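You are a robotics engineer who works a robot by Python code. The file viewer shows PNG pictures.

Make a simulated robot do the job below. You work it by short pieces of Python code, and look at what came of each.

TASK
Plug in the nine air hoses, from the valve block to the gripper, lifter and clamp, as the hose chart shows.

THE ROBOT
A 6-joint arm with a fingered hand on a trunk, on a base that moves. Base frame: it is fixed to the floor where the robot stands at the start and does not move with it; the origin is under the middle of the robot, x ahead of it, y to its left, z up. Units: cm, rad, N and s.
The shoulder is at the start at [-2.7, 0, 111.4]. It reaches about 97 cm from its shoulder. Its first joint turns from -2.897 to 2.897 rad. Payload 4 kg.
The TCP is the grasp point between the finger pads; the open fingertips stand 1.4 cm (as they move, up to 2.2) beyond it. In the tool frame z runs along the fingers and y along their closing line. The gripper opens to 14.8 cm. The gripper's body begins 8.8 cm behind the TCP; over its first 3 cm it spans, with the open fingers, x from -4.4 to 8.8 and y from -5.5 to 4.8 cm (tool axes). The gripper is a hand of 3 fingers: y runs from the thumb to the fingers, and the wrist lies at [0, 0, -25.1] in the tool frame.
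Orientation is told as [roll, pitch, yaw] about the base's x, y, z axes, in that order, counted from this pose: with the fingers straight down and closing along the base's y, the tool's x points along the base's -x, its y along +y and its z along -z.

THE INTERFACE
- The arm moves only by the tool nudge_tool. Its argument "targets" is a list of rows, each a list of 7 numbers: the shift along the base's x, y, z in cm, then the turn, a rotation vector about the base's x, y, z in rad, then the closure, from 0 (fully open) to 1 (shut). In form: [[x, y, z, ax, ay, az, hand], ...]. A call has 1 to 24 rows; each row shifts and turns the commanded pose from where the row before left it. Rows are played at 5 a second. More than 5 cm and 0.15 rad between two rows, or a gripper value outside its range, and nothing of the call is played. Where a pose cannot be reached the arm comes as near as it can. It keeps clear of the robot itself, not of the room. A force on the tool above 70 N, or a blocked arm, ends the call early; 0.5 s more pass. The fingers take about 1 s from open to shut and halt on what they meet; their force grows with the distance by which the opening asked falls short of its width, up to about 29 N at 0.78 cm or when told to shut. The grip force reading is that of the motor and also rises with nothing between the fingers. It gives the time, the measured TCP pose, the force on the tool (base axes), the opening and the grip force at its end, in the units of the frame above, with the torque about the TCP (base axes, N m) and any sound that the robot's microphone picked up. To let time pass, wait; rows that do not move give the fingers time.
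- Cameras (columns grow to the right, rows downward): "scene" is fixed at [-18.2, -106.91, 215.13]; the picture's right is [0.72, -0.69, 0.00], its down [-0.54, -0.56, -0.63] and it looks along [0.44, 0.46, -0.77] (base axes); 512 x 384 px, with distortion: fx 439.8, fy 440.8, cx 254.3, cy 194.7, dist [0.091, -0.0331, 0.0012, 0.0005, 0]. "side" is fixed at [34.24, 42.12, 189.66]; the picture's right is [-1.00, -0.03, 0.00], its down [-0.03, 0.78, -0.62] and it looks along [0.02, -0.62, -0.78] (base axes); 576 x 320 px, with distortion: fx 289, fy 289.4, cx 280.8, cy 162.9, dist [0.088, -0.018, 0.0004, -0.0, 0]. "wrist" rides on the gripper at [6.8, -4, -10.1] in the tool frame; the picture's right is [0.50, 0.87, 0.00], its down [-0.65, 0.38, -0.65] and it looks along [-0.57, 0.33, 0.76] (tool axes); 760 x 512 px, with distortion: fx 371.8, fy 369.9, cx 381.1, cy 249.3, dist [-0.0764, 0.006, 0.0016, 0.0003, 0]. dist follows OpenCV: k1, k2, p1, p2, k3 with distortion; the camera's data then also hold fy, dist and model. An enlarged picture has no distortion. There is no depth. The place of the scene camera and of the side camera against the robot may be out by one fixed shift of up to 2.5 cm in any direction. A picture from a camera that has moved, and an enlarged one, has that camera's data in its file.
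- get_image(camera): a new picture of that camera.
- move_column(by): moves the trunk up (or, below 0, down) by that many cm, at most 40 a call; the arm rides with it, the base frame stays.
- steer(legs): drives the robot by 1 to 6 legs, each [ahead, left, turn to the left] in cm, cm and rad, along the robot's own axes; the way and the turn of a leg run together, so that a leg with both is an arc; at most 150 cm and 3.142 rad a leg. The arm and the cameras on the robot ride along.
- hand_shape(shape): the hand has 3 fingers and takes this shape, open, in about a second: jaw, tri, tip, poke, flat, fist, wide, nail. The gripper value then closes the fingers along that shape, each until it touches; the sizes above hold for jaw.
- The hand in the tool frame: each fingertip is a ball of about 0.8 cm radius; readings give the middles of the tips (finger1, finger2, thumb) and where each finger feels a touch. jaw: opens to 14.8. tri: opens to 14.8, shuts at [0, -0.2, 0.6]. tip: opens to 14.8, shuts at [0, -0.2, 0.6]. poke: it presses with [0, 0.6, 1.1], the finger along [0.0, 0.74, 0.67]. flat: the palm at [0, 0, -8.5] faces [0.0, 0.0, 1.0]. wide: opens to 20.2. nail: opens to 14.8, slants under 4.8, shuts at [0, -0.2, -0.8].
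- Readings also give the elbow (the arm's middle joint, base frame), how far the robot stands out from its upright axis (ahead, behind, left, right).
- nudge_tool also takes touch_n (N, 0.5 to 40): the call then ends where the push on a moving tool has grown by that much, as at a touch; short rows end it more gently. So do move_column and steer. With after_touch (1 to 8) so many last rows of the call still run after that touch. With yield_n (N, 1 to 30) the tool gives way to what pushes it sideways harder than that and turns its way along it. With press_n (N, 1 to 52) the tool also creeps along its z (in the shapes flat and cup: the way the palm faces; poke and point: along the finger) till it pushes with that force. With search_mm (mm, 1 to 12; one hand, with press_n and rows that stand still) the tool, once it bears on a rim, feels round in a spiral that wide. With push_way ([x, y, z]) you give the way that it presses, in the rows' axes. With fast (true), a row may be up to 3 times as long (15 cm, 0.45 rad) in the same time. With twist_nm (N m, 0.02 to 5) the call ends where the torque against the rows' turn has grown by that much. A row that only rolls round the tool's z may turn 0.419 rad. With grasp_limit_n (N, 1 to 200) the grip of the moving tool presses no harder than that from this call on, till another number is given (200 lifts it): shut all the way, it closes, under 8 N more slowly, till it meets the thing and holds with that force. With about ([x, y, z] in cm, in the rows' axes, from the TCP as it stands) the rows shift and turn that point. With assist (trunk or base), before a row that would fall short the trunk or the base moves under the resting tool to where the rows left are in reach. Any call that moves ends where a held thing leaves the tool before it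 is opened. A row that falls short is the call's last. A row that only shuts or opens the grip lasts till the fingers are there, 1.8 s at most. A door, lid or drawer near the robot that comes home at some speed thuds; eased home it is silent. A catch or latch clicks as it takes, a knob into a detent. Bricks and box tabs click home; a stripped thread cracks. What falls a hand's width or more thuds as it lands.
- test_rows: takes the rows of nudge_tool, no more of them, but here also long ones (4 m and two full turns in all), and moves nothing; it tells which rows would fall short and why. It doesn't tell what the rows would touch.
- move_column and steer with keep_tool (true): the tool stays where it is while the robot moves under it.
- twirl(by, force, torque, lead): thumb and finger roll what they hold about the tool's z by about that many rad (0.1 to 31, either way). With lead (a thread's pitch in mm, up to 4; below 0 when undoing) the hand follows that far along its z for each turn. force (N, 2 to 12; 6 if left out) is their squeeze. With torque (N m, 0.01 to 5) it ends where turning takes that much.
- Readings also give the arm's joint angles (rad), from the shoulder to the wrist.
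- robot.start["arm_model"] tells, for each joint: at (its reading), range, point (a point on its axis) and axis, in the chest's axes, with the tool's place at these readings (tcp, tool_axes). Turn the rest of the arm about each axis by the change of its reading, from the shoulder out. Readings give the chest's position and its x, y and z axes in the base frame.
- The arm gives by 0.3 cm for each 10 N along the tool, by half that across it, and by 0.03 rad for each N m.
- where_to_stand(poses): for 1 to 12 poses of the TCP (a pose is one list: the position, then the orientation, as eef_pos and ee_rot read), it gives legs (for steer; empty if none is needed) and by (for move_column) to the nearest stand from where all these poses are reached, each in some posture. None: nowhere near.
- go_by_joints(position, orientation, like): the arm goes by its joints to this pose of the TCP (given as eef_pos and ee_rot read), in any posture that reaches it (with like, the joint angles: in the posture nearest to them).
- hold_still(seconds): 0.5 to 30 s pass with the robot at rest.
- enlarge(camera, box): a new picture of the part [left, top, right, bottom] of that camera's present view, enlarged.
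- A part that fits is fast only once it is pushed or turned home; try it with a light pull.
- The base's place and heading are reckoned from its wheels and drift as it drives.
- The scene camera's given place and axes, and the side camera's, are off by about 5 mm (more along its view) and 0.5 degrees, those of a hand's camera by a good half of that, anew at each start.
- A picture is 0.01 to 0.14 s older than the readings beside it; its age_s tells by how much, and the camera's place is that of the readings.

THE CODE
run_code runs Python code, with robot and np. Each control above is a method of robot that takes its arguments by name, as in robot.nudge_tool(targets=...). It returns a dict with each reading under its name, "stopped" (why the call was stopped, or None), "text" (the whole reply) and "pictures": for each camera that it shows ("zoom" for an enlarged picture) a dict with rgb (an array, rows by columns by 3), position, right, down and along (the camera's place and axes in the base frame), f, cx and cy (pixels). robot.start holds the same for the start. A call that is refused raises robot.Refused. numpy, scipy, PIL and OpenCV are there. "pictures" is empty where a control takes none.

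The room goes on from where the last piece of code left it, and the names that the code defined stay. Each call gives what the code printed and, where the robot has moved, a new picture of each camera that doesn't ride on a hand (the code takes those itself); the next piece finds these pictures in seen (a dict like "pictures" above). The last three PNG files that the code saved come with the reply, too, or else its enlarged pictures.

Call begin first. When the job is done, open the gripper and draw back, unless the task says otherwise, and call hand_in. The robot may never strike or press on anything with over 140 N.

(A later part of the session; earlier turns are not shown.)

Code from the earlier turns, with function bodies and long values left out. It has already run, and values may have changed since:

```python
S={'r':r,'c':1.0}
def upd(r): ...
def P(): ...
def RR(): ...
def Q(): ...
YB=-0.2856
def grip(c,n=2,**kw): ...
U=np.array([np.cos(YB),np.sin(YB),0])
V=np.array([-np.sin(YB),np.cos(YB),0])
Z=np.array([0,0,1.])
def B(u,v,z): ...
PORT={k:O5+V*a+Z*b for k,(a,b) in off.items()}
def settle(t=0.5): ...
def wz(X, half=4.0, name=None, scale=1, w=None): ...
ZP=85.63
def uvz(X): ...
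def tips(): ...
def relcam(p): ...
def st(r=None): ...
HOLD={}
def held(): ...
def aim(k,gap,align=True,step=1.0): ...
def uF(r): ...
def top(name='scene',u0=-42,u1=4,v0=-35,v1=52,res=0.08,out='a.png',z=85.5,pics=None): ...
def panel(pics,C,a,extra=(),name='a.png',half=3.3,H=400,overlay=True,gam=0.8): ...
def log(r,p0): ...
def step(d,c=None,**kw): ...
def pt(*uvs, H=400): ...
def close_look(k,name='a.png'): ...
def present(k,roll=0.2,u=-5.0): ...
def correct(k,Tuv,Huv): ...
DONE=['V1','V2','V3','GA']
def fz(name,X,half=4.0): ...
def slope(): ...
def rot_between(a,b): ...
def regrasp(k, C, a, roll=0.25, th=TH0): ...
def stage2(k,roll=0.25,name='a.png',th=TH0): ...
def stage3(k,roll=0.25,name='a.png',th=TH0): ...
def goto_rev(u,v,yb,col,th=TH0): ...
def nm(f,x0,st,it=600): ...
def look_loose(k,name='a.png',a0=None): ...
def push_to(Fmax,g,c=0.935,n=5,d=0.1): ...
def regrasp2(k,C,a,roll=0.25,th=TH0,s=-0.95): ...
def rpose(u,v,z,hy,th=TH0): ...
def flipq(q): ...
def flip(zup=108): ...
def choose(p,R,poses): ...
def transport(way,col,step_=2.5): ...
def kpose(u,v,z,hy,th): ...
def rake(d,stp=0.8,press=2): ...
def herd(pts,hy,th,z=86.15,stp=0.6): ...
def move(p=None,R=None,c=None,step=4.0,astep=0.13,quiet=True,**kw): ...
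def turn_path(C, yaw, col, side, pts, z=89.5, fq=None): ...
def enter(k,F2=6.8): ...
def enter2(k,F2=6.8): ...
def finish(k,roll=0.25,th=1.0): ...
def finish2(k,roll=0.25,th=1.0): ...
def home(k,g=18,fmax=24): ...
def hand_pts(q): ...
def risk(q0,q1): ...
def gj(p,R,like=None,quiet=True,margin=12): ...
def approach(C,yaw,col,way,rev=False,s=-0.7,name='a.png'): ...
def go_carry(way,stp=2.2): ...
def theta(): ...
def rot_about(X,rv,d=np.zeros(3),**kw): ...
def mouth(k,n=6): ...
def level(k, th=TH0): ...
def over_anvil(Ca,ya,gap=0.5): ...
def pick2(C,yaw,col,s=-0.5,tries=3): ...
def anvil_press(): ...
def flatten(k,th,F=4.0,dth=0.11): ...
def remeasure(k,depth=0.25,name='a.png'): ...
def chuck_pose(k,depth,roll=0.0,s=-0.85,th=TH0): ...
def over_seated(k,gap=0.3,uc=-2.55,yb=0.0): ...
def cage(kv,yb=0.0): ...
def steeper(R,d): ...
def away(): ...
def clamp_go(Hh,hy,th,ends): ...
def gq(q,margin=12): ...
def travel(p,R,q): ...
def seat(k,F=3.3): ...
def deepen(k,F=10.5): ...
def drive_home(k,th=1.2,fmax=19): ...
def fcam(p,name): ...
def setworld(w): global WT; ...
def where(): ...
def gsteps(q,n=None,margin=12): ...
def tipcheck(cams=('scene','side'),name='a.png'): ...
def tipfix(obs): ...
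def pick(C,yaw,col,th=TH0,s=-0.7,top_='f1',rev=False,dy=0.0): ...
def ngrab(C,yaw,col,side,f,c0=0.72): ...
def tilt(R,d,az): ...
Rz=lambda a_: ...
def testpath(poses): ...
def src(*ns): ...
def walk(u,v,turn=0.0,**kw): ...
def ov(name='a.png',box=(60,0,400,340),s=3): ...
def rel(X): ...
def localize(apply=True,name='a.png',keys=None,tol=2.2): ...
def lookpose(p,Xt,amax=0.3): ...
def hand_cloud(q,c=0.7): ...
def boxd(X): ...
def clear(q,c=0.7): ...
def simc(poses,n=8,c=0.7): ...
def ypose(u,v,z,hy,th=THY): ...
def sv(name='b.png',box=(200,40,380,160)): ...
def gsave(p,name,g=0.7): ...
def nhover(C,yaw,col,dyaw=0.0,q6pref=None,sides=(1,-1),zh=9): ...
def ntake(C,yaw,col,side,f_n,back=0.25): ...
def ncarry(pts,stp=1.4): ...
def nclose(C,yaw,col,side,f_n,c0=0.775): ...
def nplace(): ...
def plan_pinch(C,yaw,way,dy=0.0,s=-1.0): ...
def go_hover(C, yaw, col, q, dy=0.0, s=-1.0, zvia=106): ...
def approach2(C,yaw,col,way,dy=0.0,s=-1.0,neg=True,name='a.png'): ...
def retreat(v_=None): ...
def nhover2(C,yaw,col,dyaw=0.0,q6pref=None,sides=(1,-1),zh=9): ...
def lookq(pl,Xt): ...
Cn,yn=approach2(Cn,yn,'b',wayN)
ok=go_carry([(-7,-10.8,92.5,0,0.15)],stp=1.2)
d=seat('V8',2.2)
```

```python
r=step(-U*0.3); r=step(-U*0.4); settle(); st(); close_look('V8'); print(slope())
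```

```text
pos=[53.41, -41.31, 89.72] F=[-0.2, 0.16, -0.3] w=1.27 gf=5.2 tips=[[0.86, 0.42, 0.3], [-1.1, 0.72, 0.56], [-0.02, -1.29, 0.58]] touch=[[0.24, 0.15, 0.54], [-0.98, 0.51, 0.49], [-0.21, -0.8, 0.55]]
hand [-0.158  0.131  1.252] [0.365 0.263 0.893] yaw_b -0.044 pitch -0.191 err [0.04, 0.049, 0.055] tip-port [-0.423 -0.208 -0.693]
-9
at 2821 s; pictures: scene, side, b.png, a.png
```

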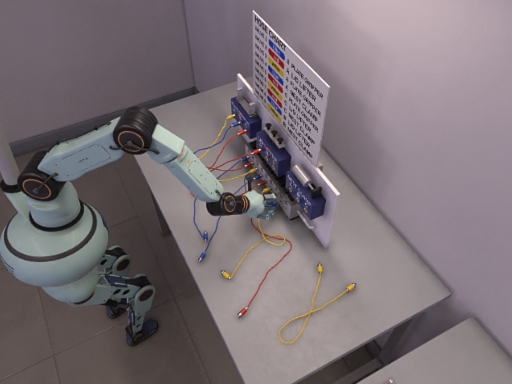

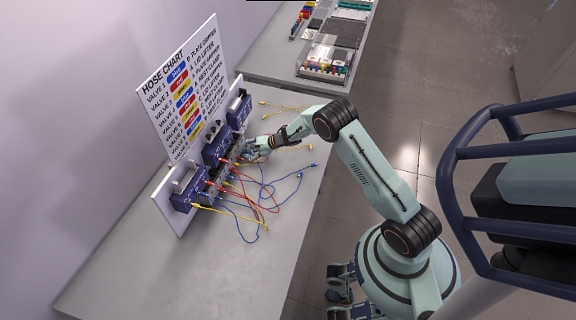

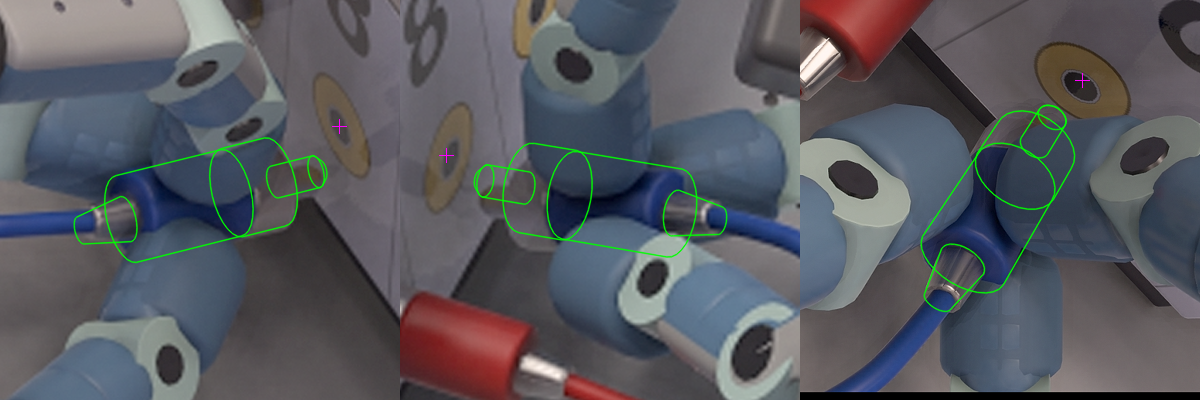

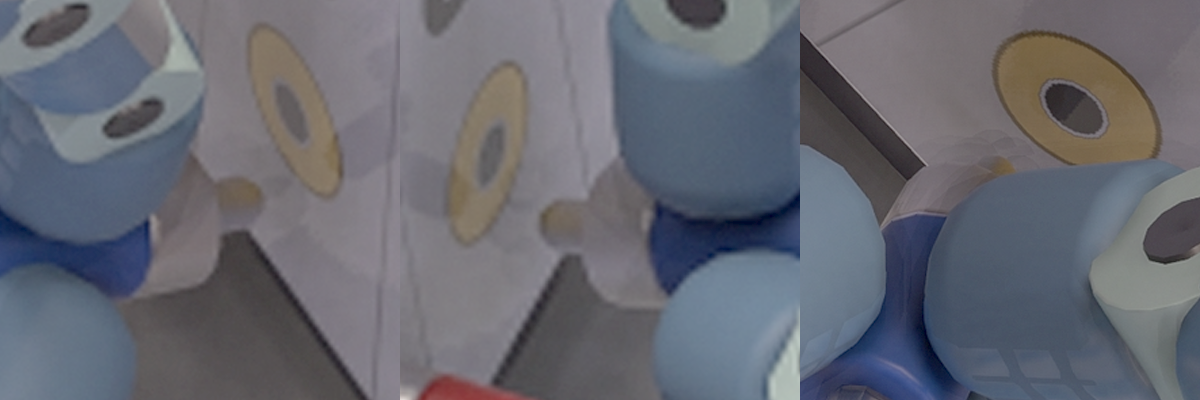

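```python
Tt,e1=pt((262,199),(540,226)); C_,a_=held(); panel(HOLD['pics'],C_,a_,name='a.png',half=3.3,overlay=False,gam=0.6)
Th,e2=pt((97,217),(707,214)); dd=Tt-Th; print(uvz(Tt)-uvz(PORT['V8']),uvz(Th)-uvz(PORT['V8']),np.linalg.norm(dd),'pitch',np.arcsin(dd[2]/np.linalg.norm(dd)),'yaw',np.arctan2(dd@V,dd@U),e1,e2,theta())
print([uvz(t_)-uvz(PORT['V8']) for t_ in tips()])
```

```text
[-0.381 -0.1   -1.124] [-4.634  0.004  0.279] 4.479783556236369 pitch -0.31855658153520855 yaw -0.02457282072402148 [0.05, 0.05] [0.06, 0.06] 0.9388066682972381
[array([-2.827, -0.156,  1.161]), array([-3.593, -1.031, -0.465]), array([-3.53 ,  1.209, -0.031])]
at 2821 s; pictures: a.png
```

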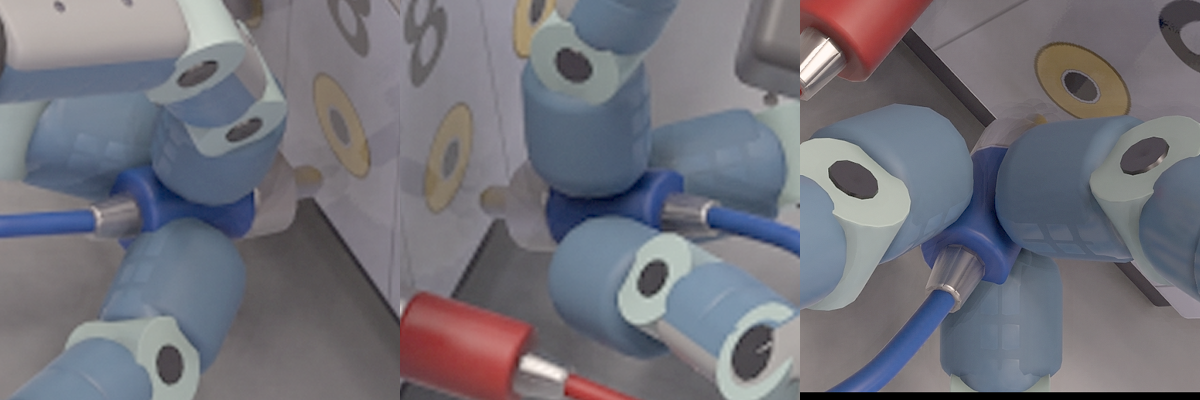

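```python
a_=dd/np.linalg.norm(dd); HOLD['a']=RR().T@a_; HOLD['C']=RR().T@(Tt-a_*2.31-P())
move(P()-U*0.7+Z*0.4,step=0.5)
r=aim('V8',1.2,step=0.5); print(uF(r),theta()); aim('V8',0.6,False,0.4); settle(); st(); print(Q())
Cs,a_=held(); pics=[fz('scene',Cs,4.2),fz('side',Cs,4.2),relcam(wz(Cs,3.2))]; HOLD['pics']=pics
panel(pics,Cs,a_,name='b.png'); panel(pics,Cs+a_*1.6,a_,name='a.png',half=2.0,overlay=False,gam=0.6)
```

```text
[ 0.808 -0.294  0.2  ] 1.2532311144120554
pos=[52.69, -41.22, 89.85] F=[0.36, 0.0, -0.09] w=1.42 gf=5.5 tips=[[0.86, 0.42, 0.3], [-1.1, 0.72, 0.56], [-0.04, -1.33, 0.5]] touch=[[0.06, 0.16, 0.52], [-0.9, 0.44, 0.49], [-0.1, -0.8, 0.49]]
[ 0.876  0.925  0.     1.719 -0.897 -1.054  1.677]
at 2824 s; pictures: scene, side, b.png, a.png
```

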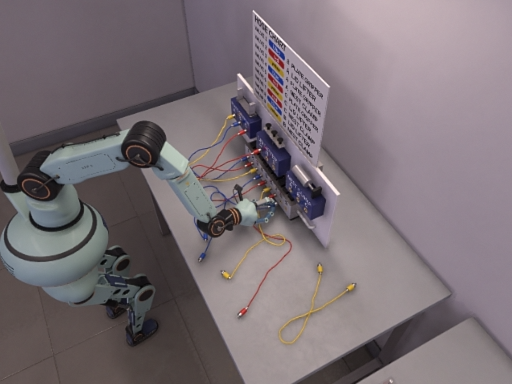

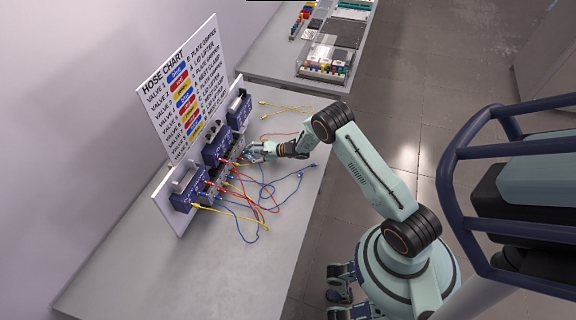

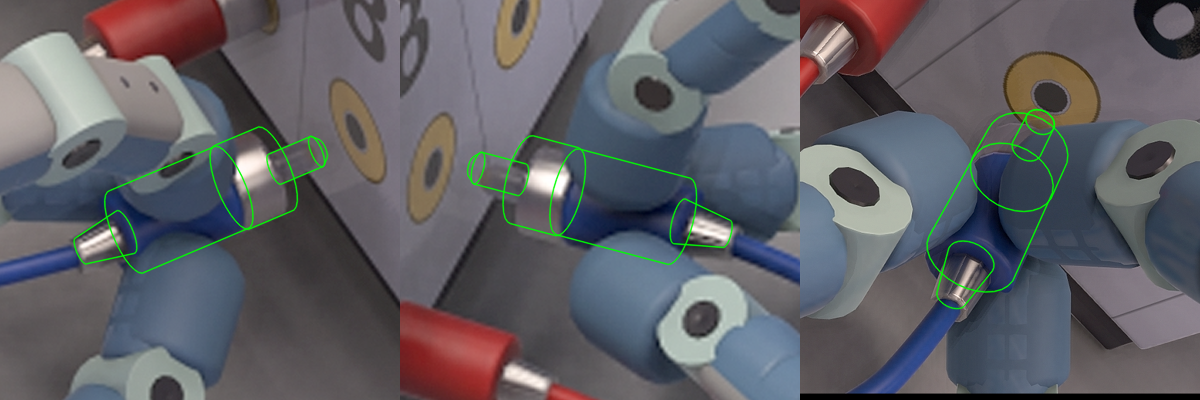

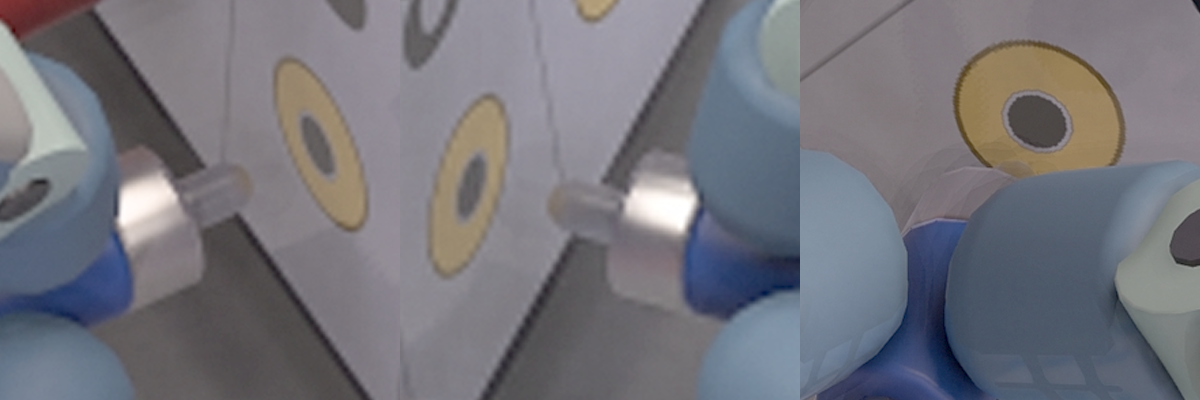

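```python
def relook(name='a.png'):
    settle(); Cs,a_=held(); pics=[fz('scene',Cs,4.2),fz('side',Cs,4.2),relcam(wz(Cs,3.2))]; HOLD['pics']=pics
    panel(pics,Cs,a_,name='b.png'); panel(pics,Cs+a_*1.6,a_,name=name,half=2.0,overlay=False,gam=0.6)
d=correct('V8',[(251,181),(548,202)],[(320,144),(470,186)]); relook()
```

```text
tip-hole [-0.826 -0.069 -0.021] [0.04, 0.04] [0.05, 0.05] hole-port [-0.016  0.005 -0.034] fit [-0.729 -0.131  0.107]
at 2825 s; pictures: scene, side, b.png, a.png
```

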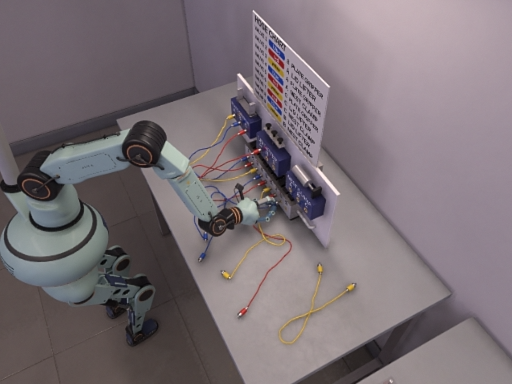

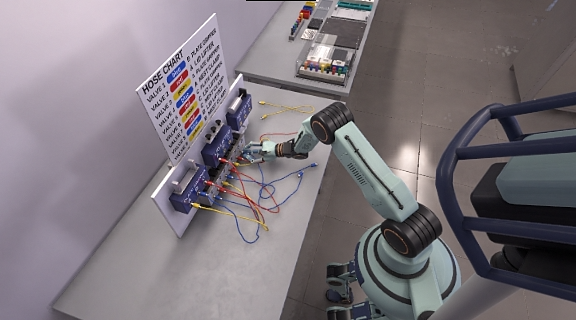

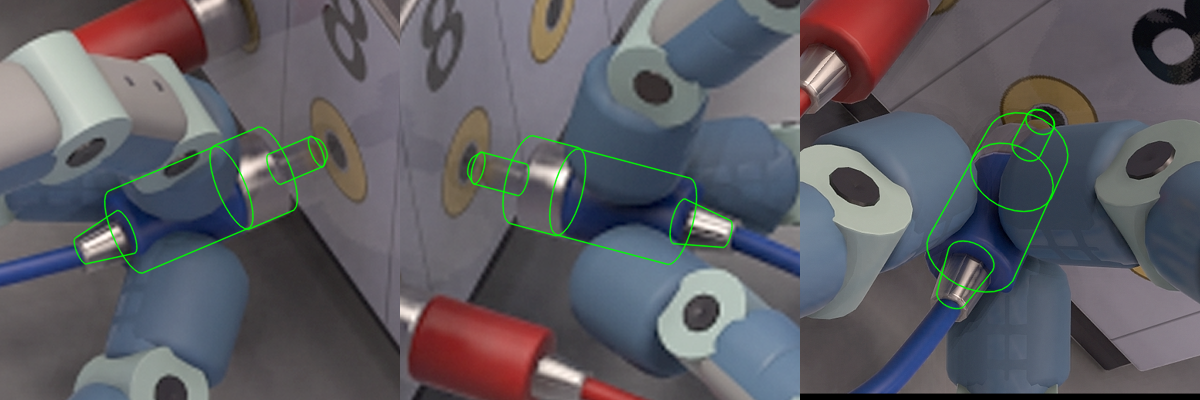

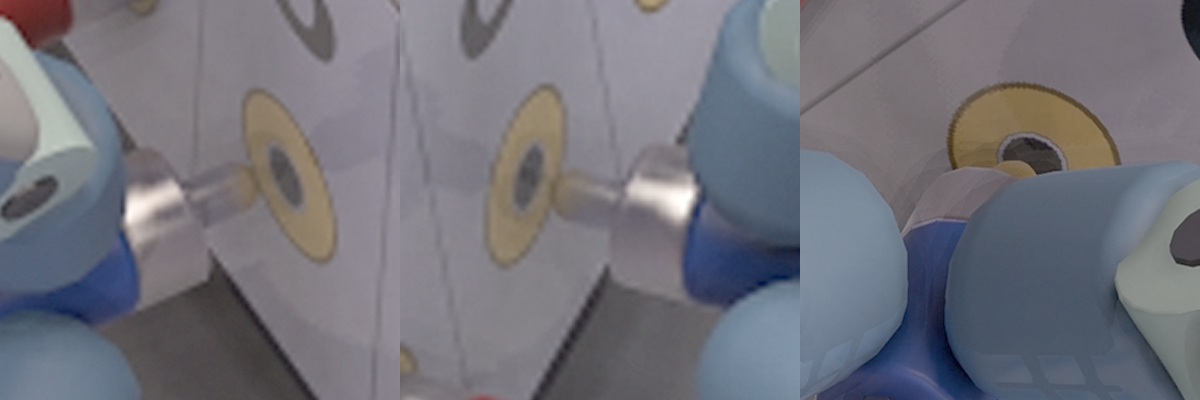

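```python
def trim(k,Tuv,Huv,dz=0.0):
    T_,e1=pt(*Tuv); H_,e2=pt(*Huv); d=uvz(T_)-uvz(H_); print('tip-hole',d)
    if np.hypot(d[1],d[2]-dz)>0.04: step(-V*d[1]-Z*(d[2]-dz))
    return d
def seat2(k,F=2.0):
    settle(); p0=P().copy(); HOLD['p0']=p0
    for i in range(8):
        r=step(U*0.14)
        if uF(r)[0]<-F: break
    log(r,p0); relook()
trim('V8',[(259,183),(552,193)],[(289,175),(527,177)]); seat2('V8')
```

```text
tip-hole [-0.3    0.08  -0.044]
 d [ 0.758 -0.038  0.16 ] F [-3.4 -0.1 -0.1] gf 7.9 w 1.39 TTT
at 2832 s; pictures: scene, side, b.png, a.png
```

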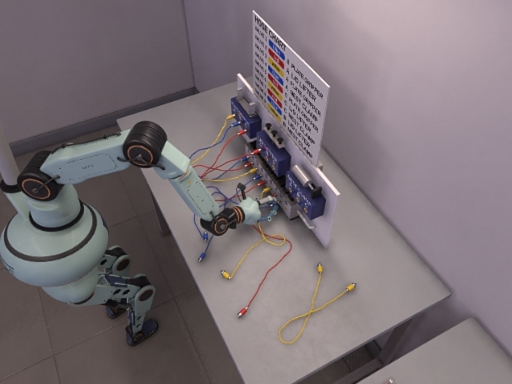

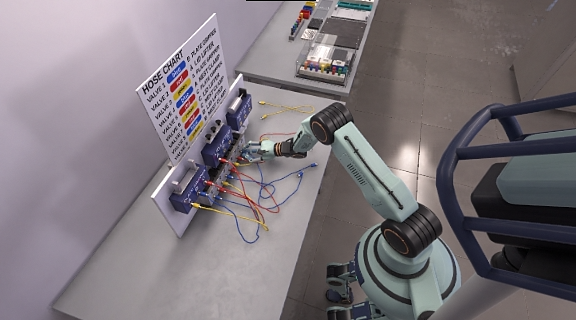

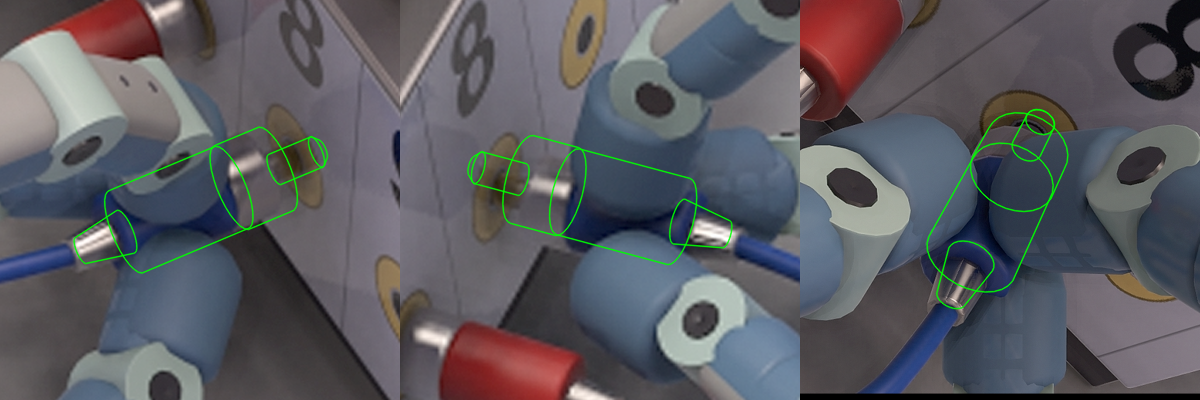

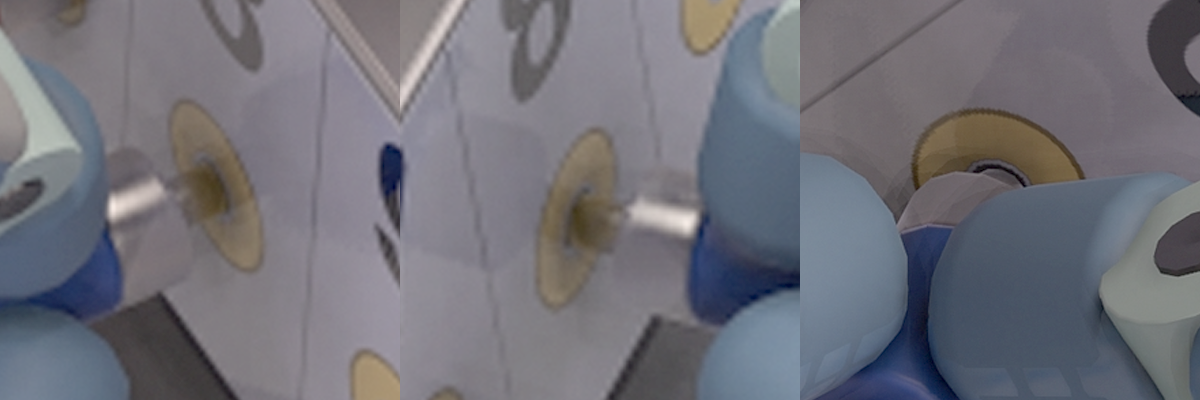

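```python
print(drive_home('V8',th=1.12,fmax=17), DONE)
```

```text
d [0.812 0.029 0.06 ] F [-3.7 -0.1  0.2] gf 12.0 w 1.41 TTT  
 d [ 0.839 -0.068  0.1  ] F [-4.9 -0.4  0.2] gf 15.9 w 1.46 TTT  
 d [ 0.919 -0.056  0.16 ] F [-7.  -0.8  0.6] gf 15.8 w 1.44 TTT  
 d [ 1.12  -0.072  0.11 ] F [-8.4 -0.3  0.4] gf 16.2 w 1.45 TTT  
 d [ 1.162 -0.185  0.18 ] F [-11.2   0.1   0.3] gf 15.9 w 1.41 TTT  
 d [ 1.206 -0.194  0.2  ] F [-12.6   0.2   0.3] gf 15.7 w 1.42 TTT  
 d [ 1.453 -0.001  0.2  ] F [-9.5  0.5  1.1] gf 16.2 w 1.46 TTT  snap
 d [ 1.488 -0.012  0.19 ] F [-12.5   0.9   1.4] gf 15.7 w 1.45 TTT  
pull test d [ 1.442 -0.035  0.11 ] F [ 3.6 -0.3  0.3] gf 15.9 w 1.28 TTT  
 d [0.118 0.023 0.45 ] F [-0.2 -0.4 -0.6] gf 0.1 w 2.55   
 d [-2.339  0.014  4.59 ] F [-0.6  0.2  0.4] gf 0.0 w 2.81   
True ['V1', 'V2', 'V3', 'V4', 'V5', 'V6', 'LA', 'GA', 'GB', 'GC', 'V7', 'V8']
at 2848 s; pictures: scene, side, c.png
```

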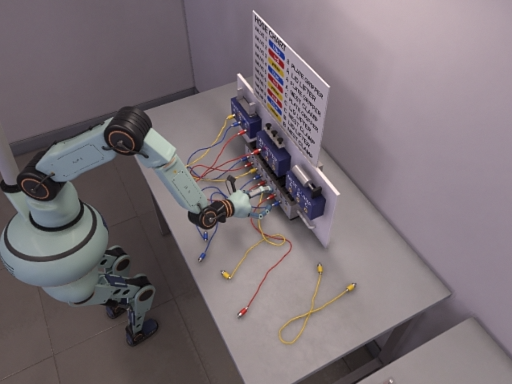

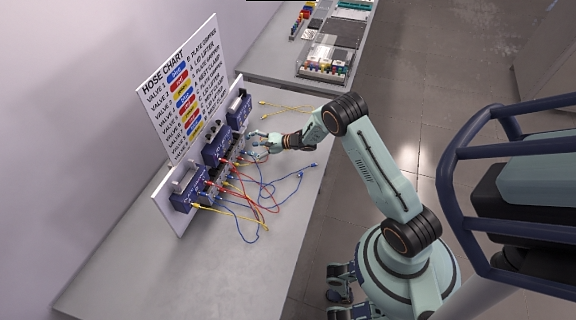

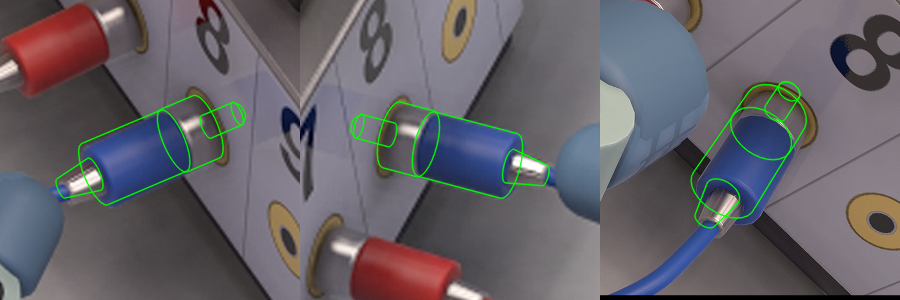

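```python
retreat(0); settle(); top('scene',-42,8,-62,20,0.07,'a.png')
r=walk(-65.5,-30); print(uvz(P()))
pl=B(-19,-20,111); Rl,ql=lookq(pl,B(0,-14,97)); print(ql); travel(pl,Rl,ql); grip(0.15,1); localize(name='c.png')
```

```text
None None
robot u -64.6 v -29.2 heading_b 0.264 [40.0, 28.5, 35.8, 32.9]
[-22.813 -46.988 114.24 ]
[ 0.05   0.203  0.     1.6    0.007  1.195 -1.214]
two-step risk 21.6
['LB', 'LC', 'NA', 'NB', 'NC', 'V9'] shift uv [-0.15  0.06] turn -0.0019 dz 0.15 rms 0.013 cm
robot u -64.4 v -29.4 heading_b 0.266 [55.3, 28.5, 36.0, 26.0]
at 2868 s; pictures: scene, side, a.png, c.png
```

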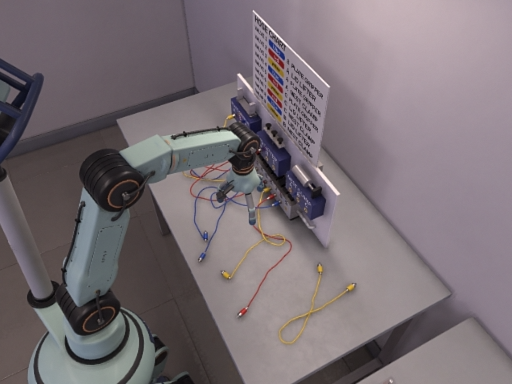

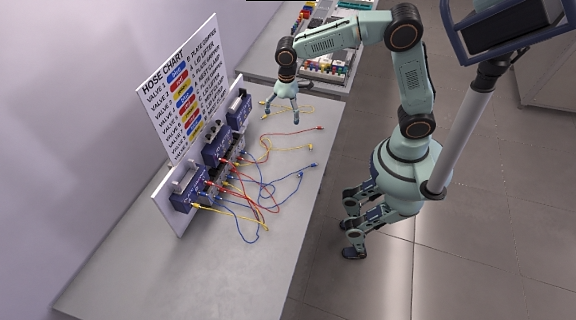

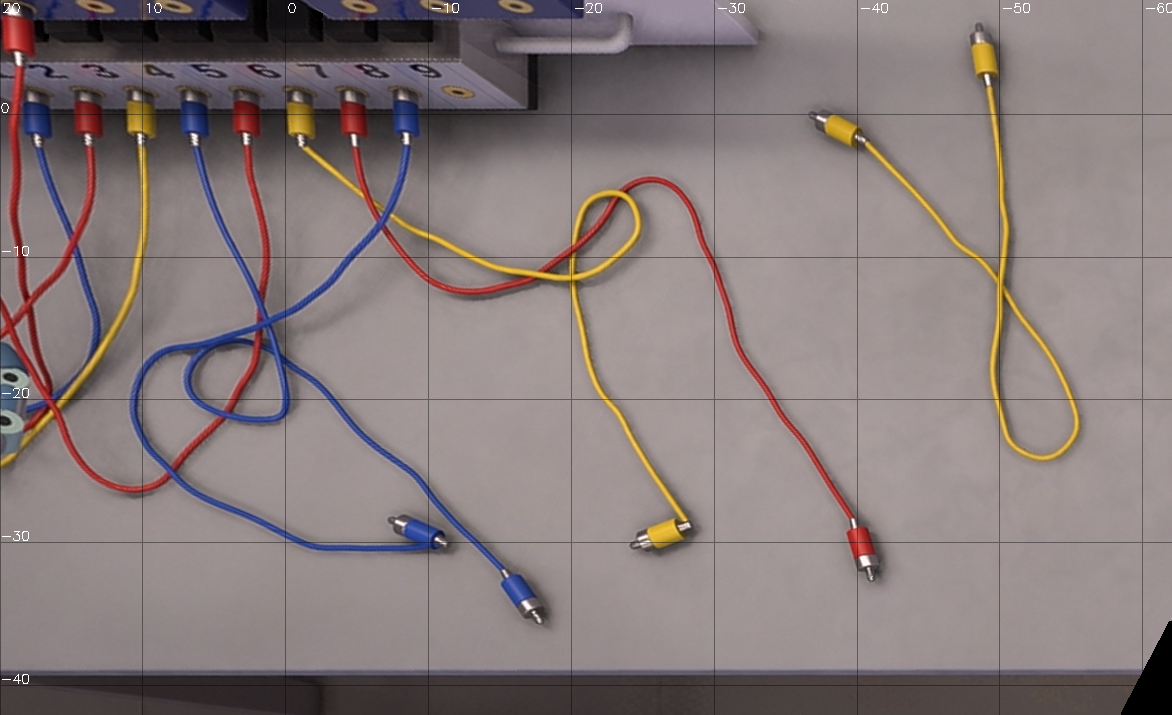

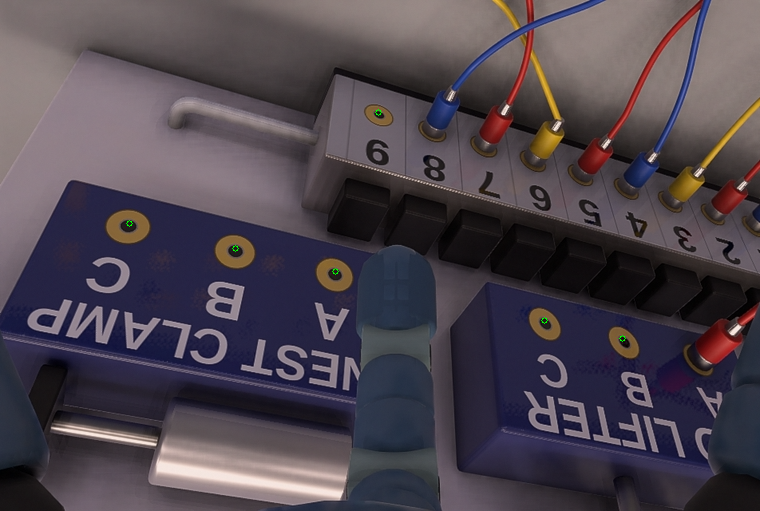

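```python
move(B(-27,-20,97),step=3); grip(0.0,1); settle()
pz=wz(B(-29,-18,ZP),13); top(u0=-38,u1=-18,v0=-34,v1=0,res=0.03,out='a.png',z=85.55,pics=[pz]); print(Q())
```

```text
[ 0.003  0.195  0.     2.072 -0.003  0.733 -1.161]
at 2871 s; pictures: scene, side, a.png
```

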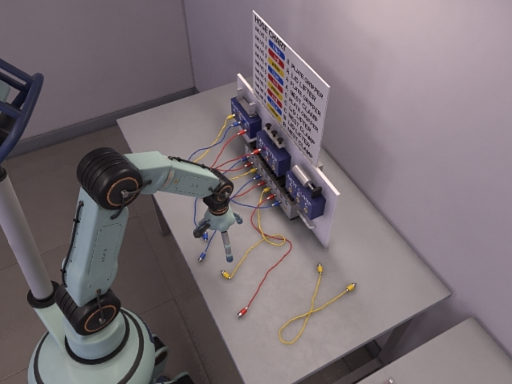

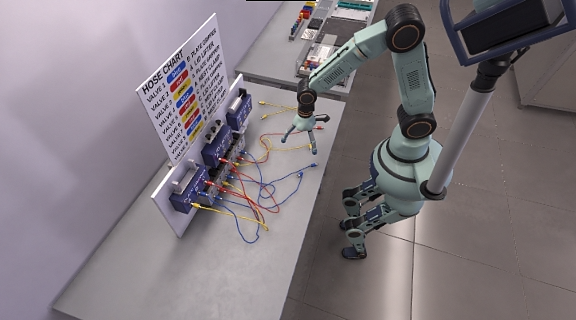

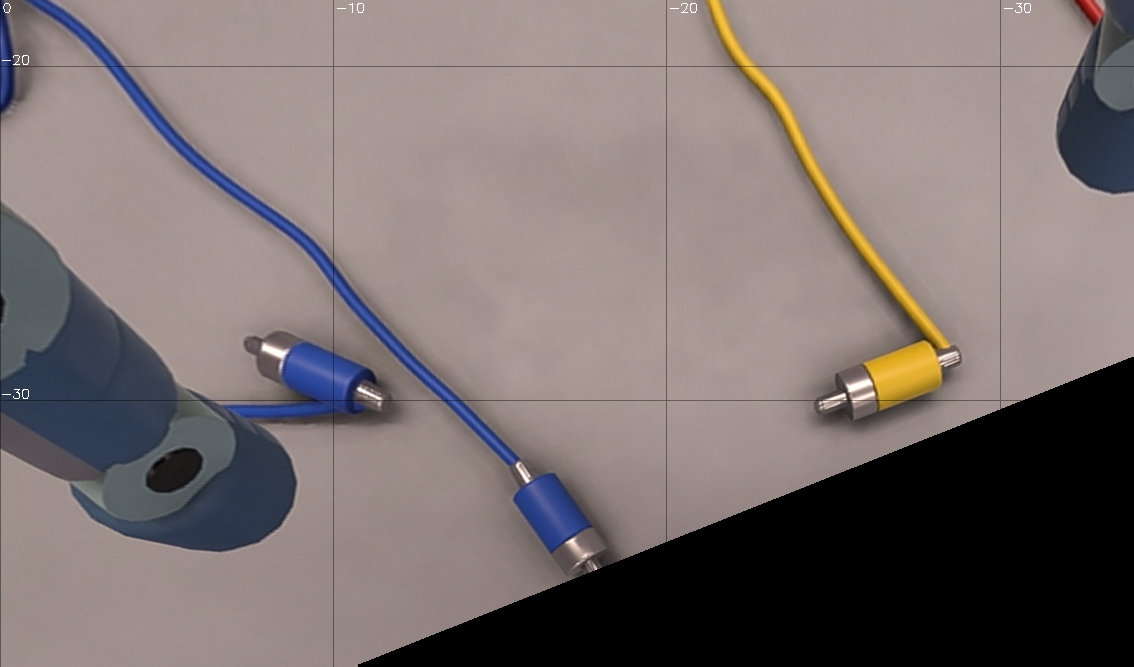

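```python
upd(robot.hand_shape(shape='poke')); S['c']=0.0
way=[(B(-27,-24,97),Rz(-1.4)@RR()),kpose(-27.5,-24.9,94,0.8,0.15),kpose(-27.5,-24.9,86.2,0.8,0.15),kpose(-31.8,-26.5,86.2,0.8,0.15)]
if simc(way):
    move(*way[0],step=3); move(*way[1],step=3)
    herd([(-27.5,-24.9),(-29.6,-25.1),(-31.6,-26.4)],0.8,0.15,z=86.2,stp=0.5)
    move(P()+Z*8+U*8,step=3); settle()
    top('side',-40,-16,-45,-5,0.04,'a.png',z=85.63)
```

```text
[0.11 0.18 0.   2.1  0.02 0.72 0.11] err 0.000 dq 0.16 clear [20.7 23.3]
[0.2  0.17 0.   2.24 0.27 0.5  2.18] err 0.000 dq 0.29 clear [18.2 23.1]
[0.19 0.36 0.   2.27 0.46 0.29 1.98] err 0.000 dq 0.04 clear [18.7 24.7]
[0.23 0.3  0.   2.41 0.65 0.23 1.75] err 0.000 dq 0.03 clear [19.2 25.2]
at 2888 s; pictures: scene, side, a.png
```

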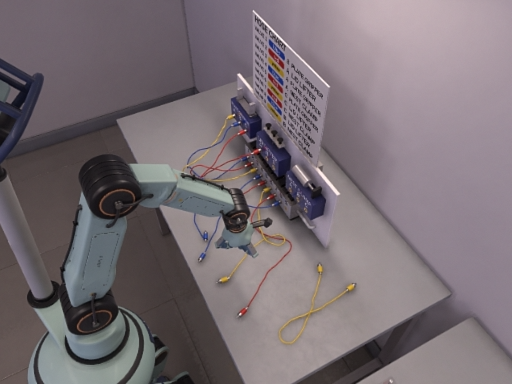

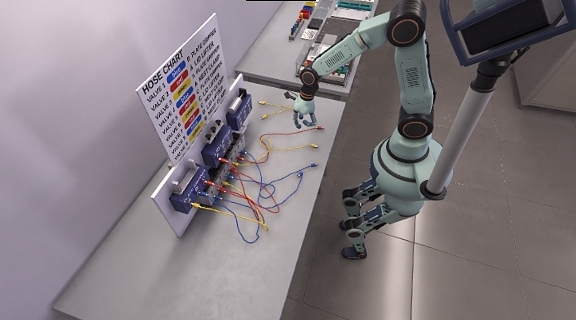

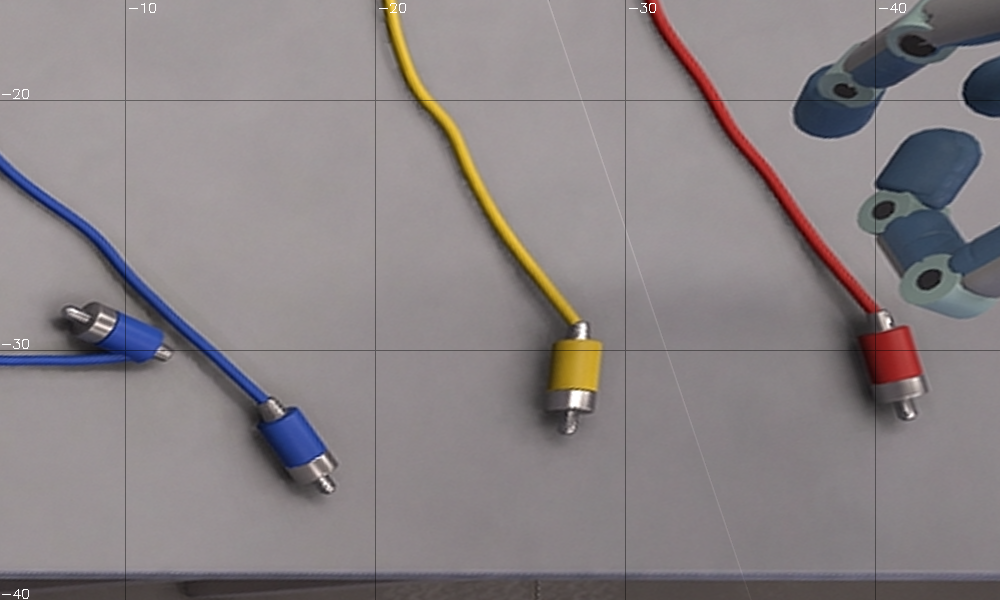

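```python
upd(robot.hand_shape(shape='nail')); S['c']=0.0; grip(0.55,1)
Ca,ya,e,side,f_n=nhover(B(-31,-28,ZP),YB+3.05,'y',q6pref=-1.2)
if e<0.3:
    ok=ntake(Ca,ya,'y',side,f_n); HOLD['Rv']=RR().copy(); print(ok); grip(1.0,2,grasp_limit_n=6); st()
    if ok: ok=ncarry([(-33,-25,97,-0.5),(-33,-20,106,-1.2)],stp=1.0); settle(); sv('b.png',(225,110,345,200))
```

```text
nail 1 thumb [ 0.19  0.12  0.    2.26  0.05  0.62 -1.45]
[0.24 0.15 0.   2.11 0.2  0.67 1.46] err 0.000 dq 0.15 clear [14.8 23.2]
[0.23 0.13 0.   2.14 0.16 0.68 0.74] err 0.000 dq 0.15 clear [17.8 24. ]
[0.22 0.1  0.   2.17 0.12 0.69 0.01] err 0.000 dq 0.15 clear [20.2 24.9]
[ 0.21  0.08  0.    2.2   0.08  0.7  -0.71] err 0.000 dq 0.15 clear [22.6 25.8]
[ 0.19  0.12  0.    2.26  0.05  0.62 -1.45] err 0.000 dq 0.15 clear [22.6 26.6]
plug uvz [-30.972 -27.895  85.63 ] yaw_b 3.03 err 0.017
touch [85.901 85.896 85.943] [None, [-2.13, 1.32, 0.07], [0.07, -2.93, 0.0]]
pos=[23.08, -49.68, 84.98] F=[0.03, -0.34, 1.99] w=1.63 gf=5.0 tips=[[1.1, 0.74, -0.84], [-1.04, 0.83, -0.94], [0.06, -1.71, -0.8]] touch=[[0.99, 0.09, -0.89], [-0.75, 0.32, -0.93], [0.08, -1.35, -0.63]]
[85.817 85.919 85.785]
pos=[23.0, -49.69, 87.33] F=[-0.11, -0.21, -0.22] w=1.53 gf=4.1 tips=[[1.1, 0.74, -0.84], [-1.17, 0.8, -0.79], [0.06, -1.71, -0.8]] touch=[[1.05, 0.09, -0.85], [-0.74, 0.27, -0.81], [0.07, -1.2, -0.72]]
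True
pos=[22.99, -49.69, 87.32] F=[-0.05, 0.19, -0.37] w=1.54 gf=3.8 tips=[[1.1, 0.74, -0.84], [-1.16, 0.78, -0.94], [0.06, -1.71, -0.8]] touch=[[0.97, 0.09, -0.86], [-0.65, 0.3, -0.98], [0.05, -1.24, -0.87]]
[ 0.1   0.07  0.    2.27  0.02  0.66 -0.81] err 0.000 dq 0.13 clear [25.2 25.5]
[-0.02 -0.07  0.    2.12 -0.    0.94  0.03] err 0.000 dq 0.17 clear [26.  28.8]
[-0.1 -0.4 -0.3] 4.5 1.53 | [ 0.4  0.1 -0.2] 4.2 1.53 |
at 2915 s; pictures: scene, side, c.png, a.png, b.png
```

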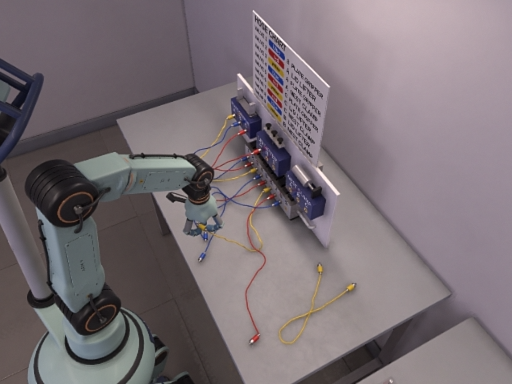

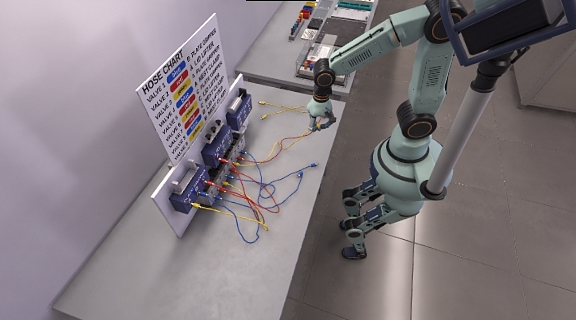

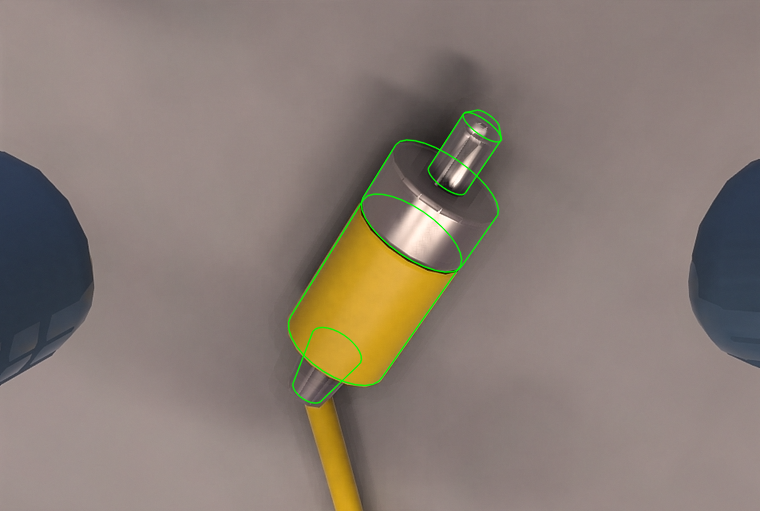

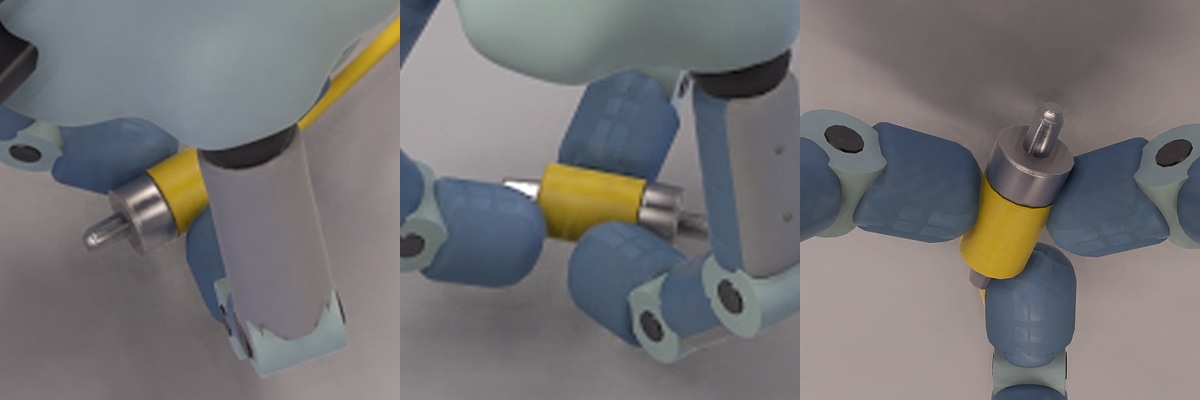

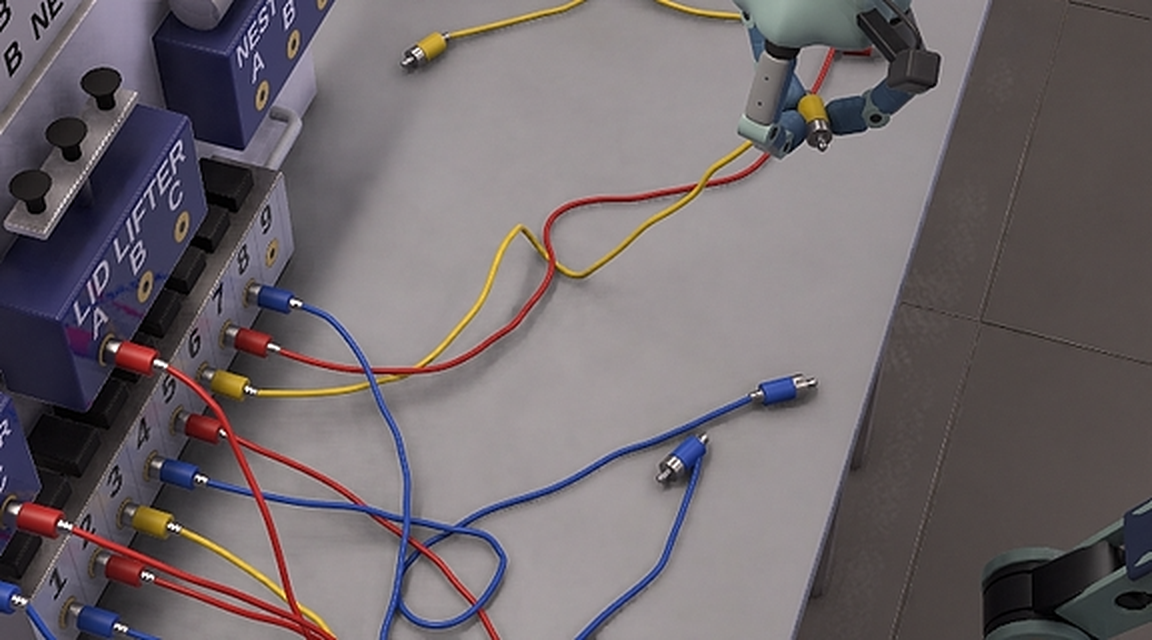

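```python
ok=ncarry([(-36,-8,113,-1.6),(-37,2,121,-1.9)],stp=1.0); settle(); sv('b.png',(225,100,355,200)); ov('a.png',(170,150,330,360))
```

```text
[-0.37 -0.08  0.    1.93 -0.06  1.16  0.8 ] err 0.000 dq 0.16 clear [28.  32.4]
[-0.6   0.04  0.    1.57 -0.08  1.42  1.32] err 0.000 dq 0.11 clear [32.2 35. ]
[-1.3  0.4 -0.3] 3.9 1.53 | [ 0.3 -0.6  0.1] 4.7 1.53 |
at 2922 s; pictures: scene, side, b.png, a.png
```

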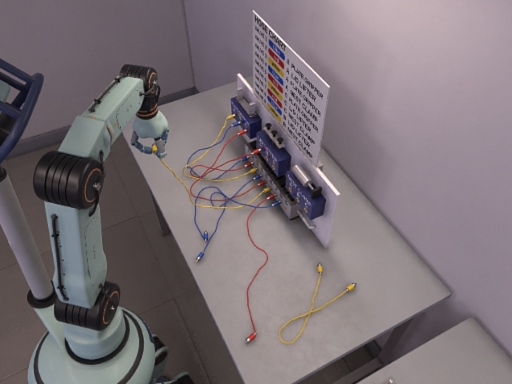

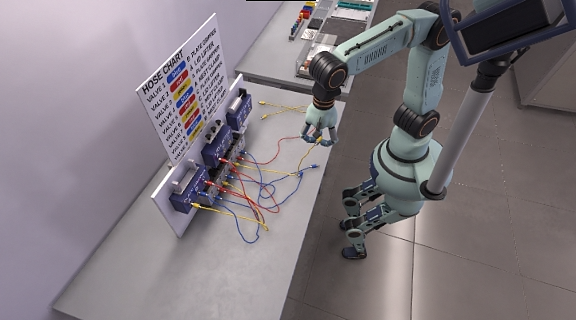

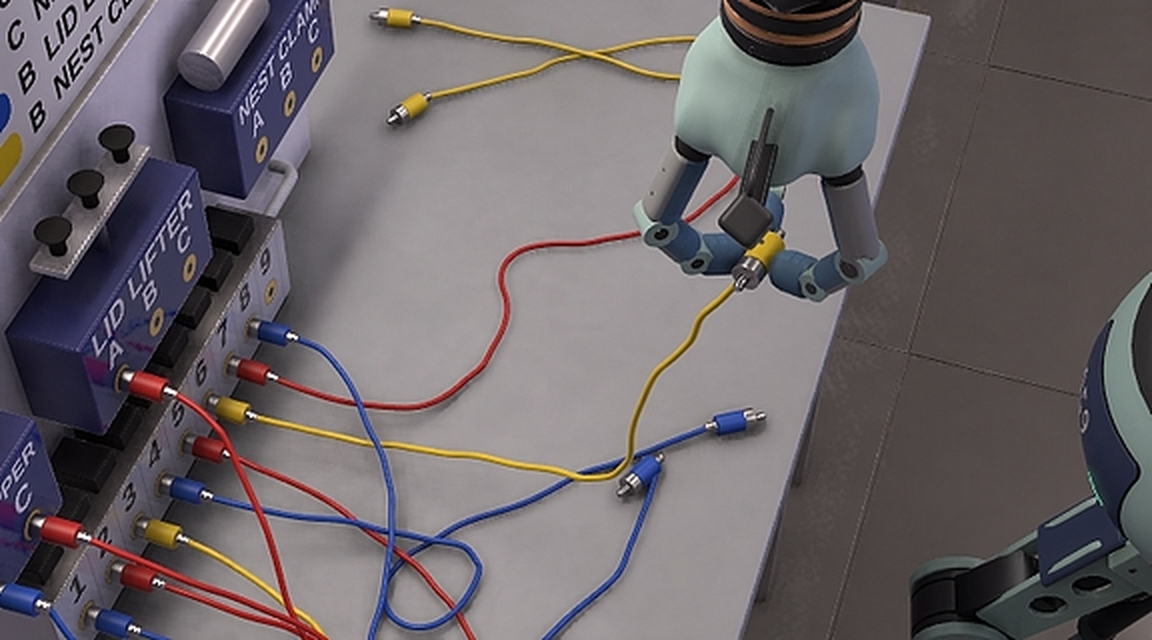

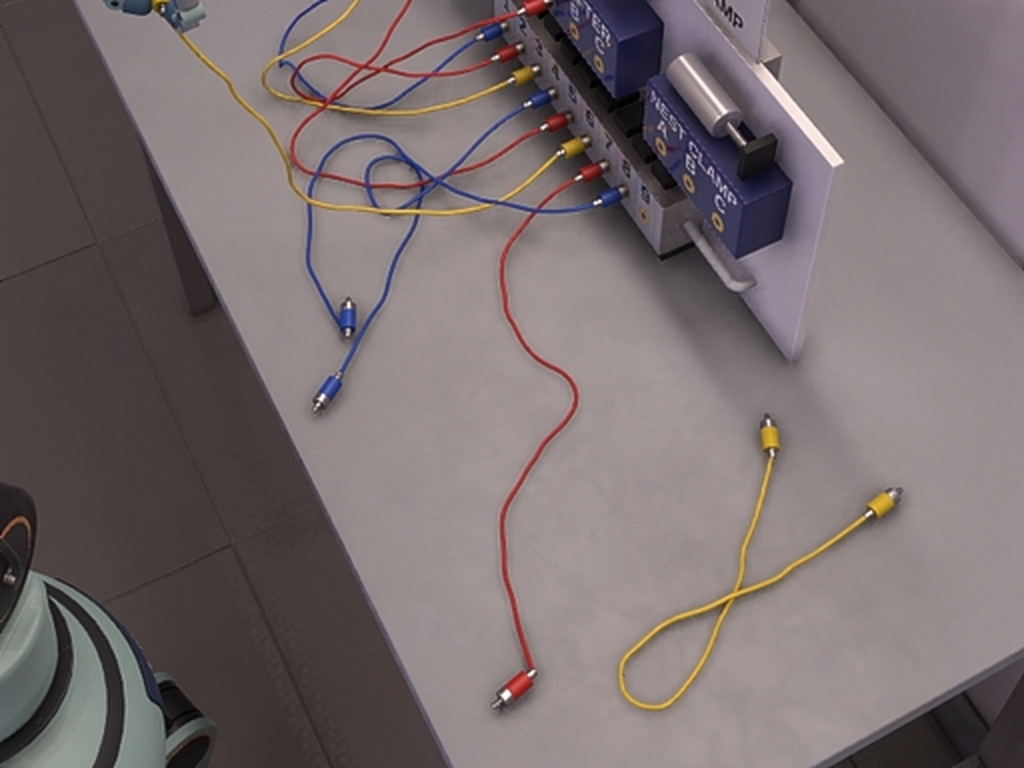

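```python
ok=ncarry([(-36,-14,116,-2.1),(-36,-25,104,-2.4),(-31,-26,95,-2.55),(-23,-24,88.5,-2.6)],stp=1.1); settle(); sv('b.png',(225,100,355,200)); ov('a.png',(170,150,330,360))
```

```text
[-0.22 -0.2   0.    1.97 -0.03  1.23  1.14] err 0.000 dq 0.10 clear [31.2 35.1]
[ 0.13 -0.15  0.    2.3   0.03  0.86  1.06] err 0.000 dq 0.08 clear [29.6 34.2]
[0.17 0.14 0.   2.26 0.04 0.61 1.15] err 0.000 dq 0.06 clear [24.6 26.5]
[0.14 0.43 0.   2.02 0.04 0.56 1.23] err 0.000 dq 0.06 clear [16.3 17.6]
[-0.9  0.1 -0.6] 4.5 1.53 | [ 0.1  1.2 -1. ] 4.7 1.53 | [ 0.5  0.2 -0.8] 4.4 1.53 | [ 0.3 -0.   0.5] 4.1 1.52 |
at 2935 s; pictures: scene, side, b.png, a.png
```

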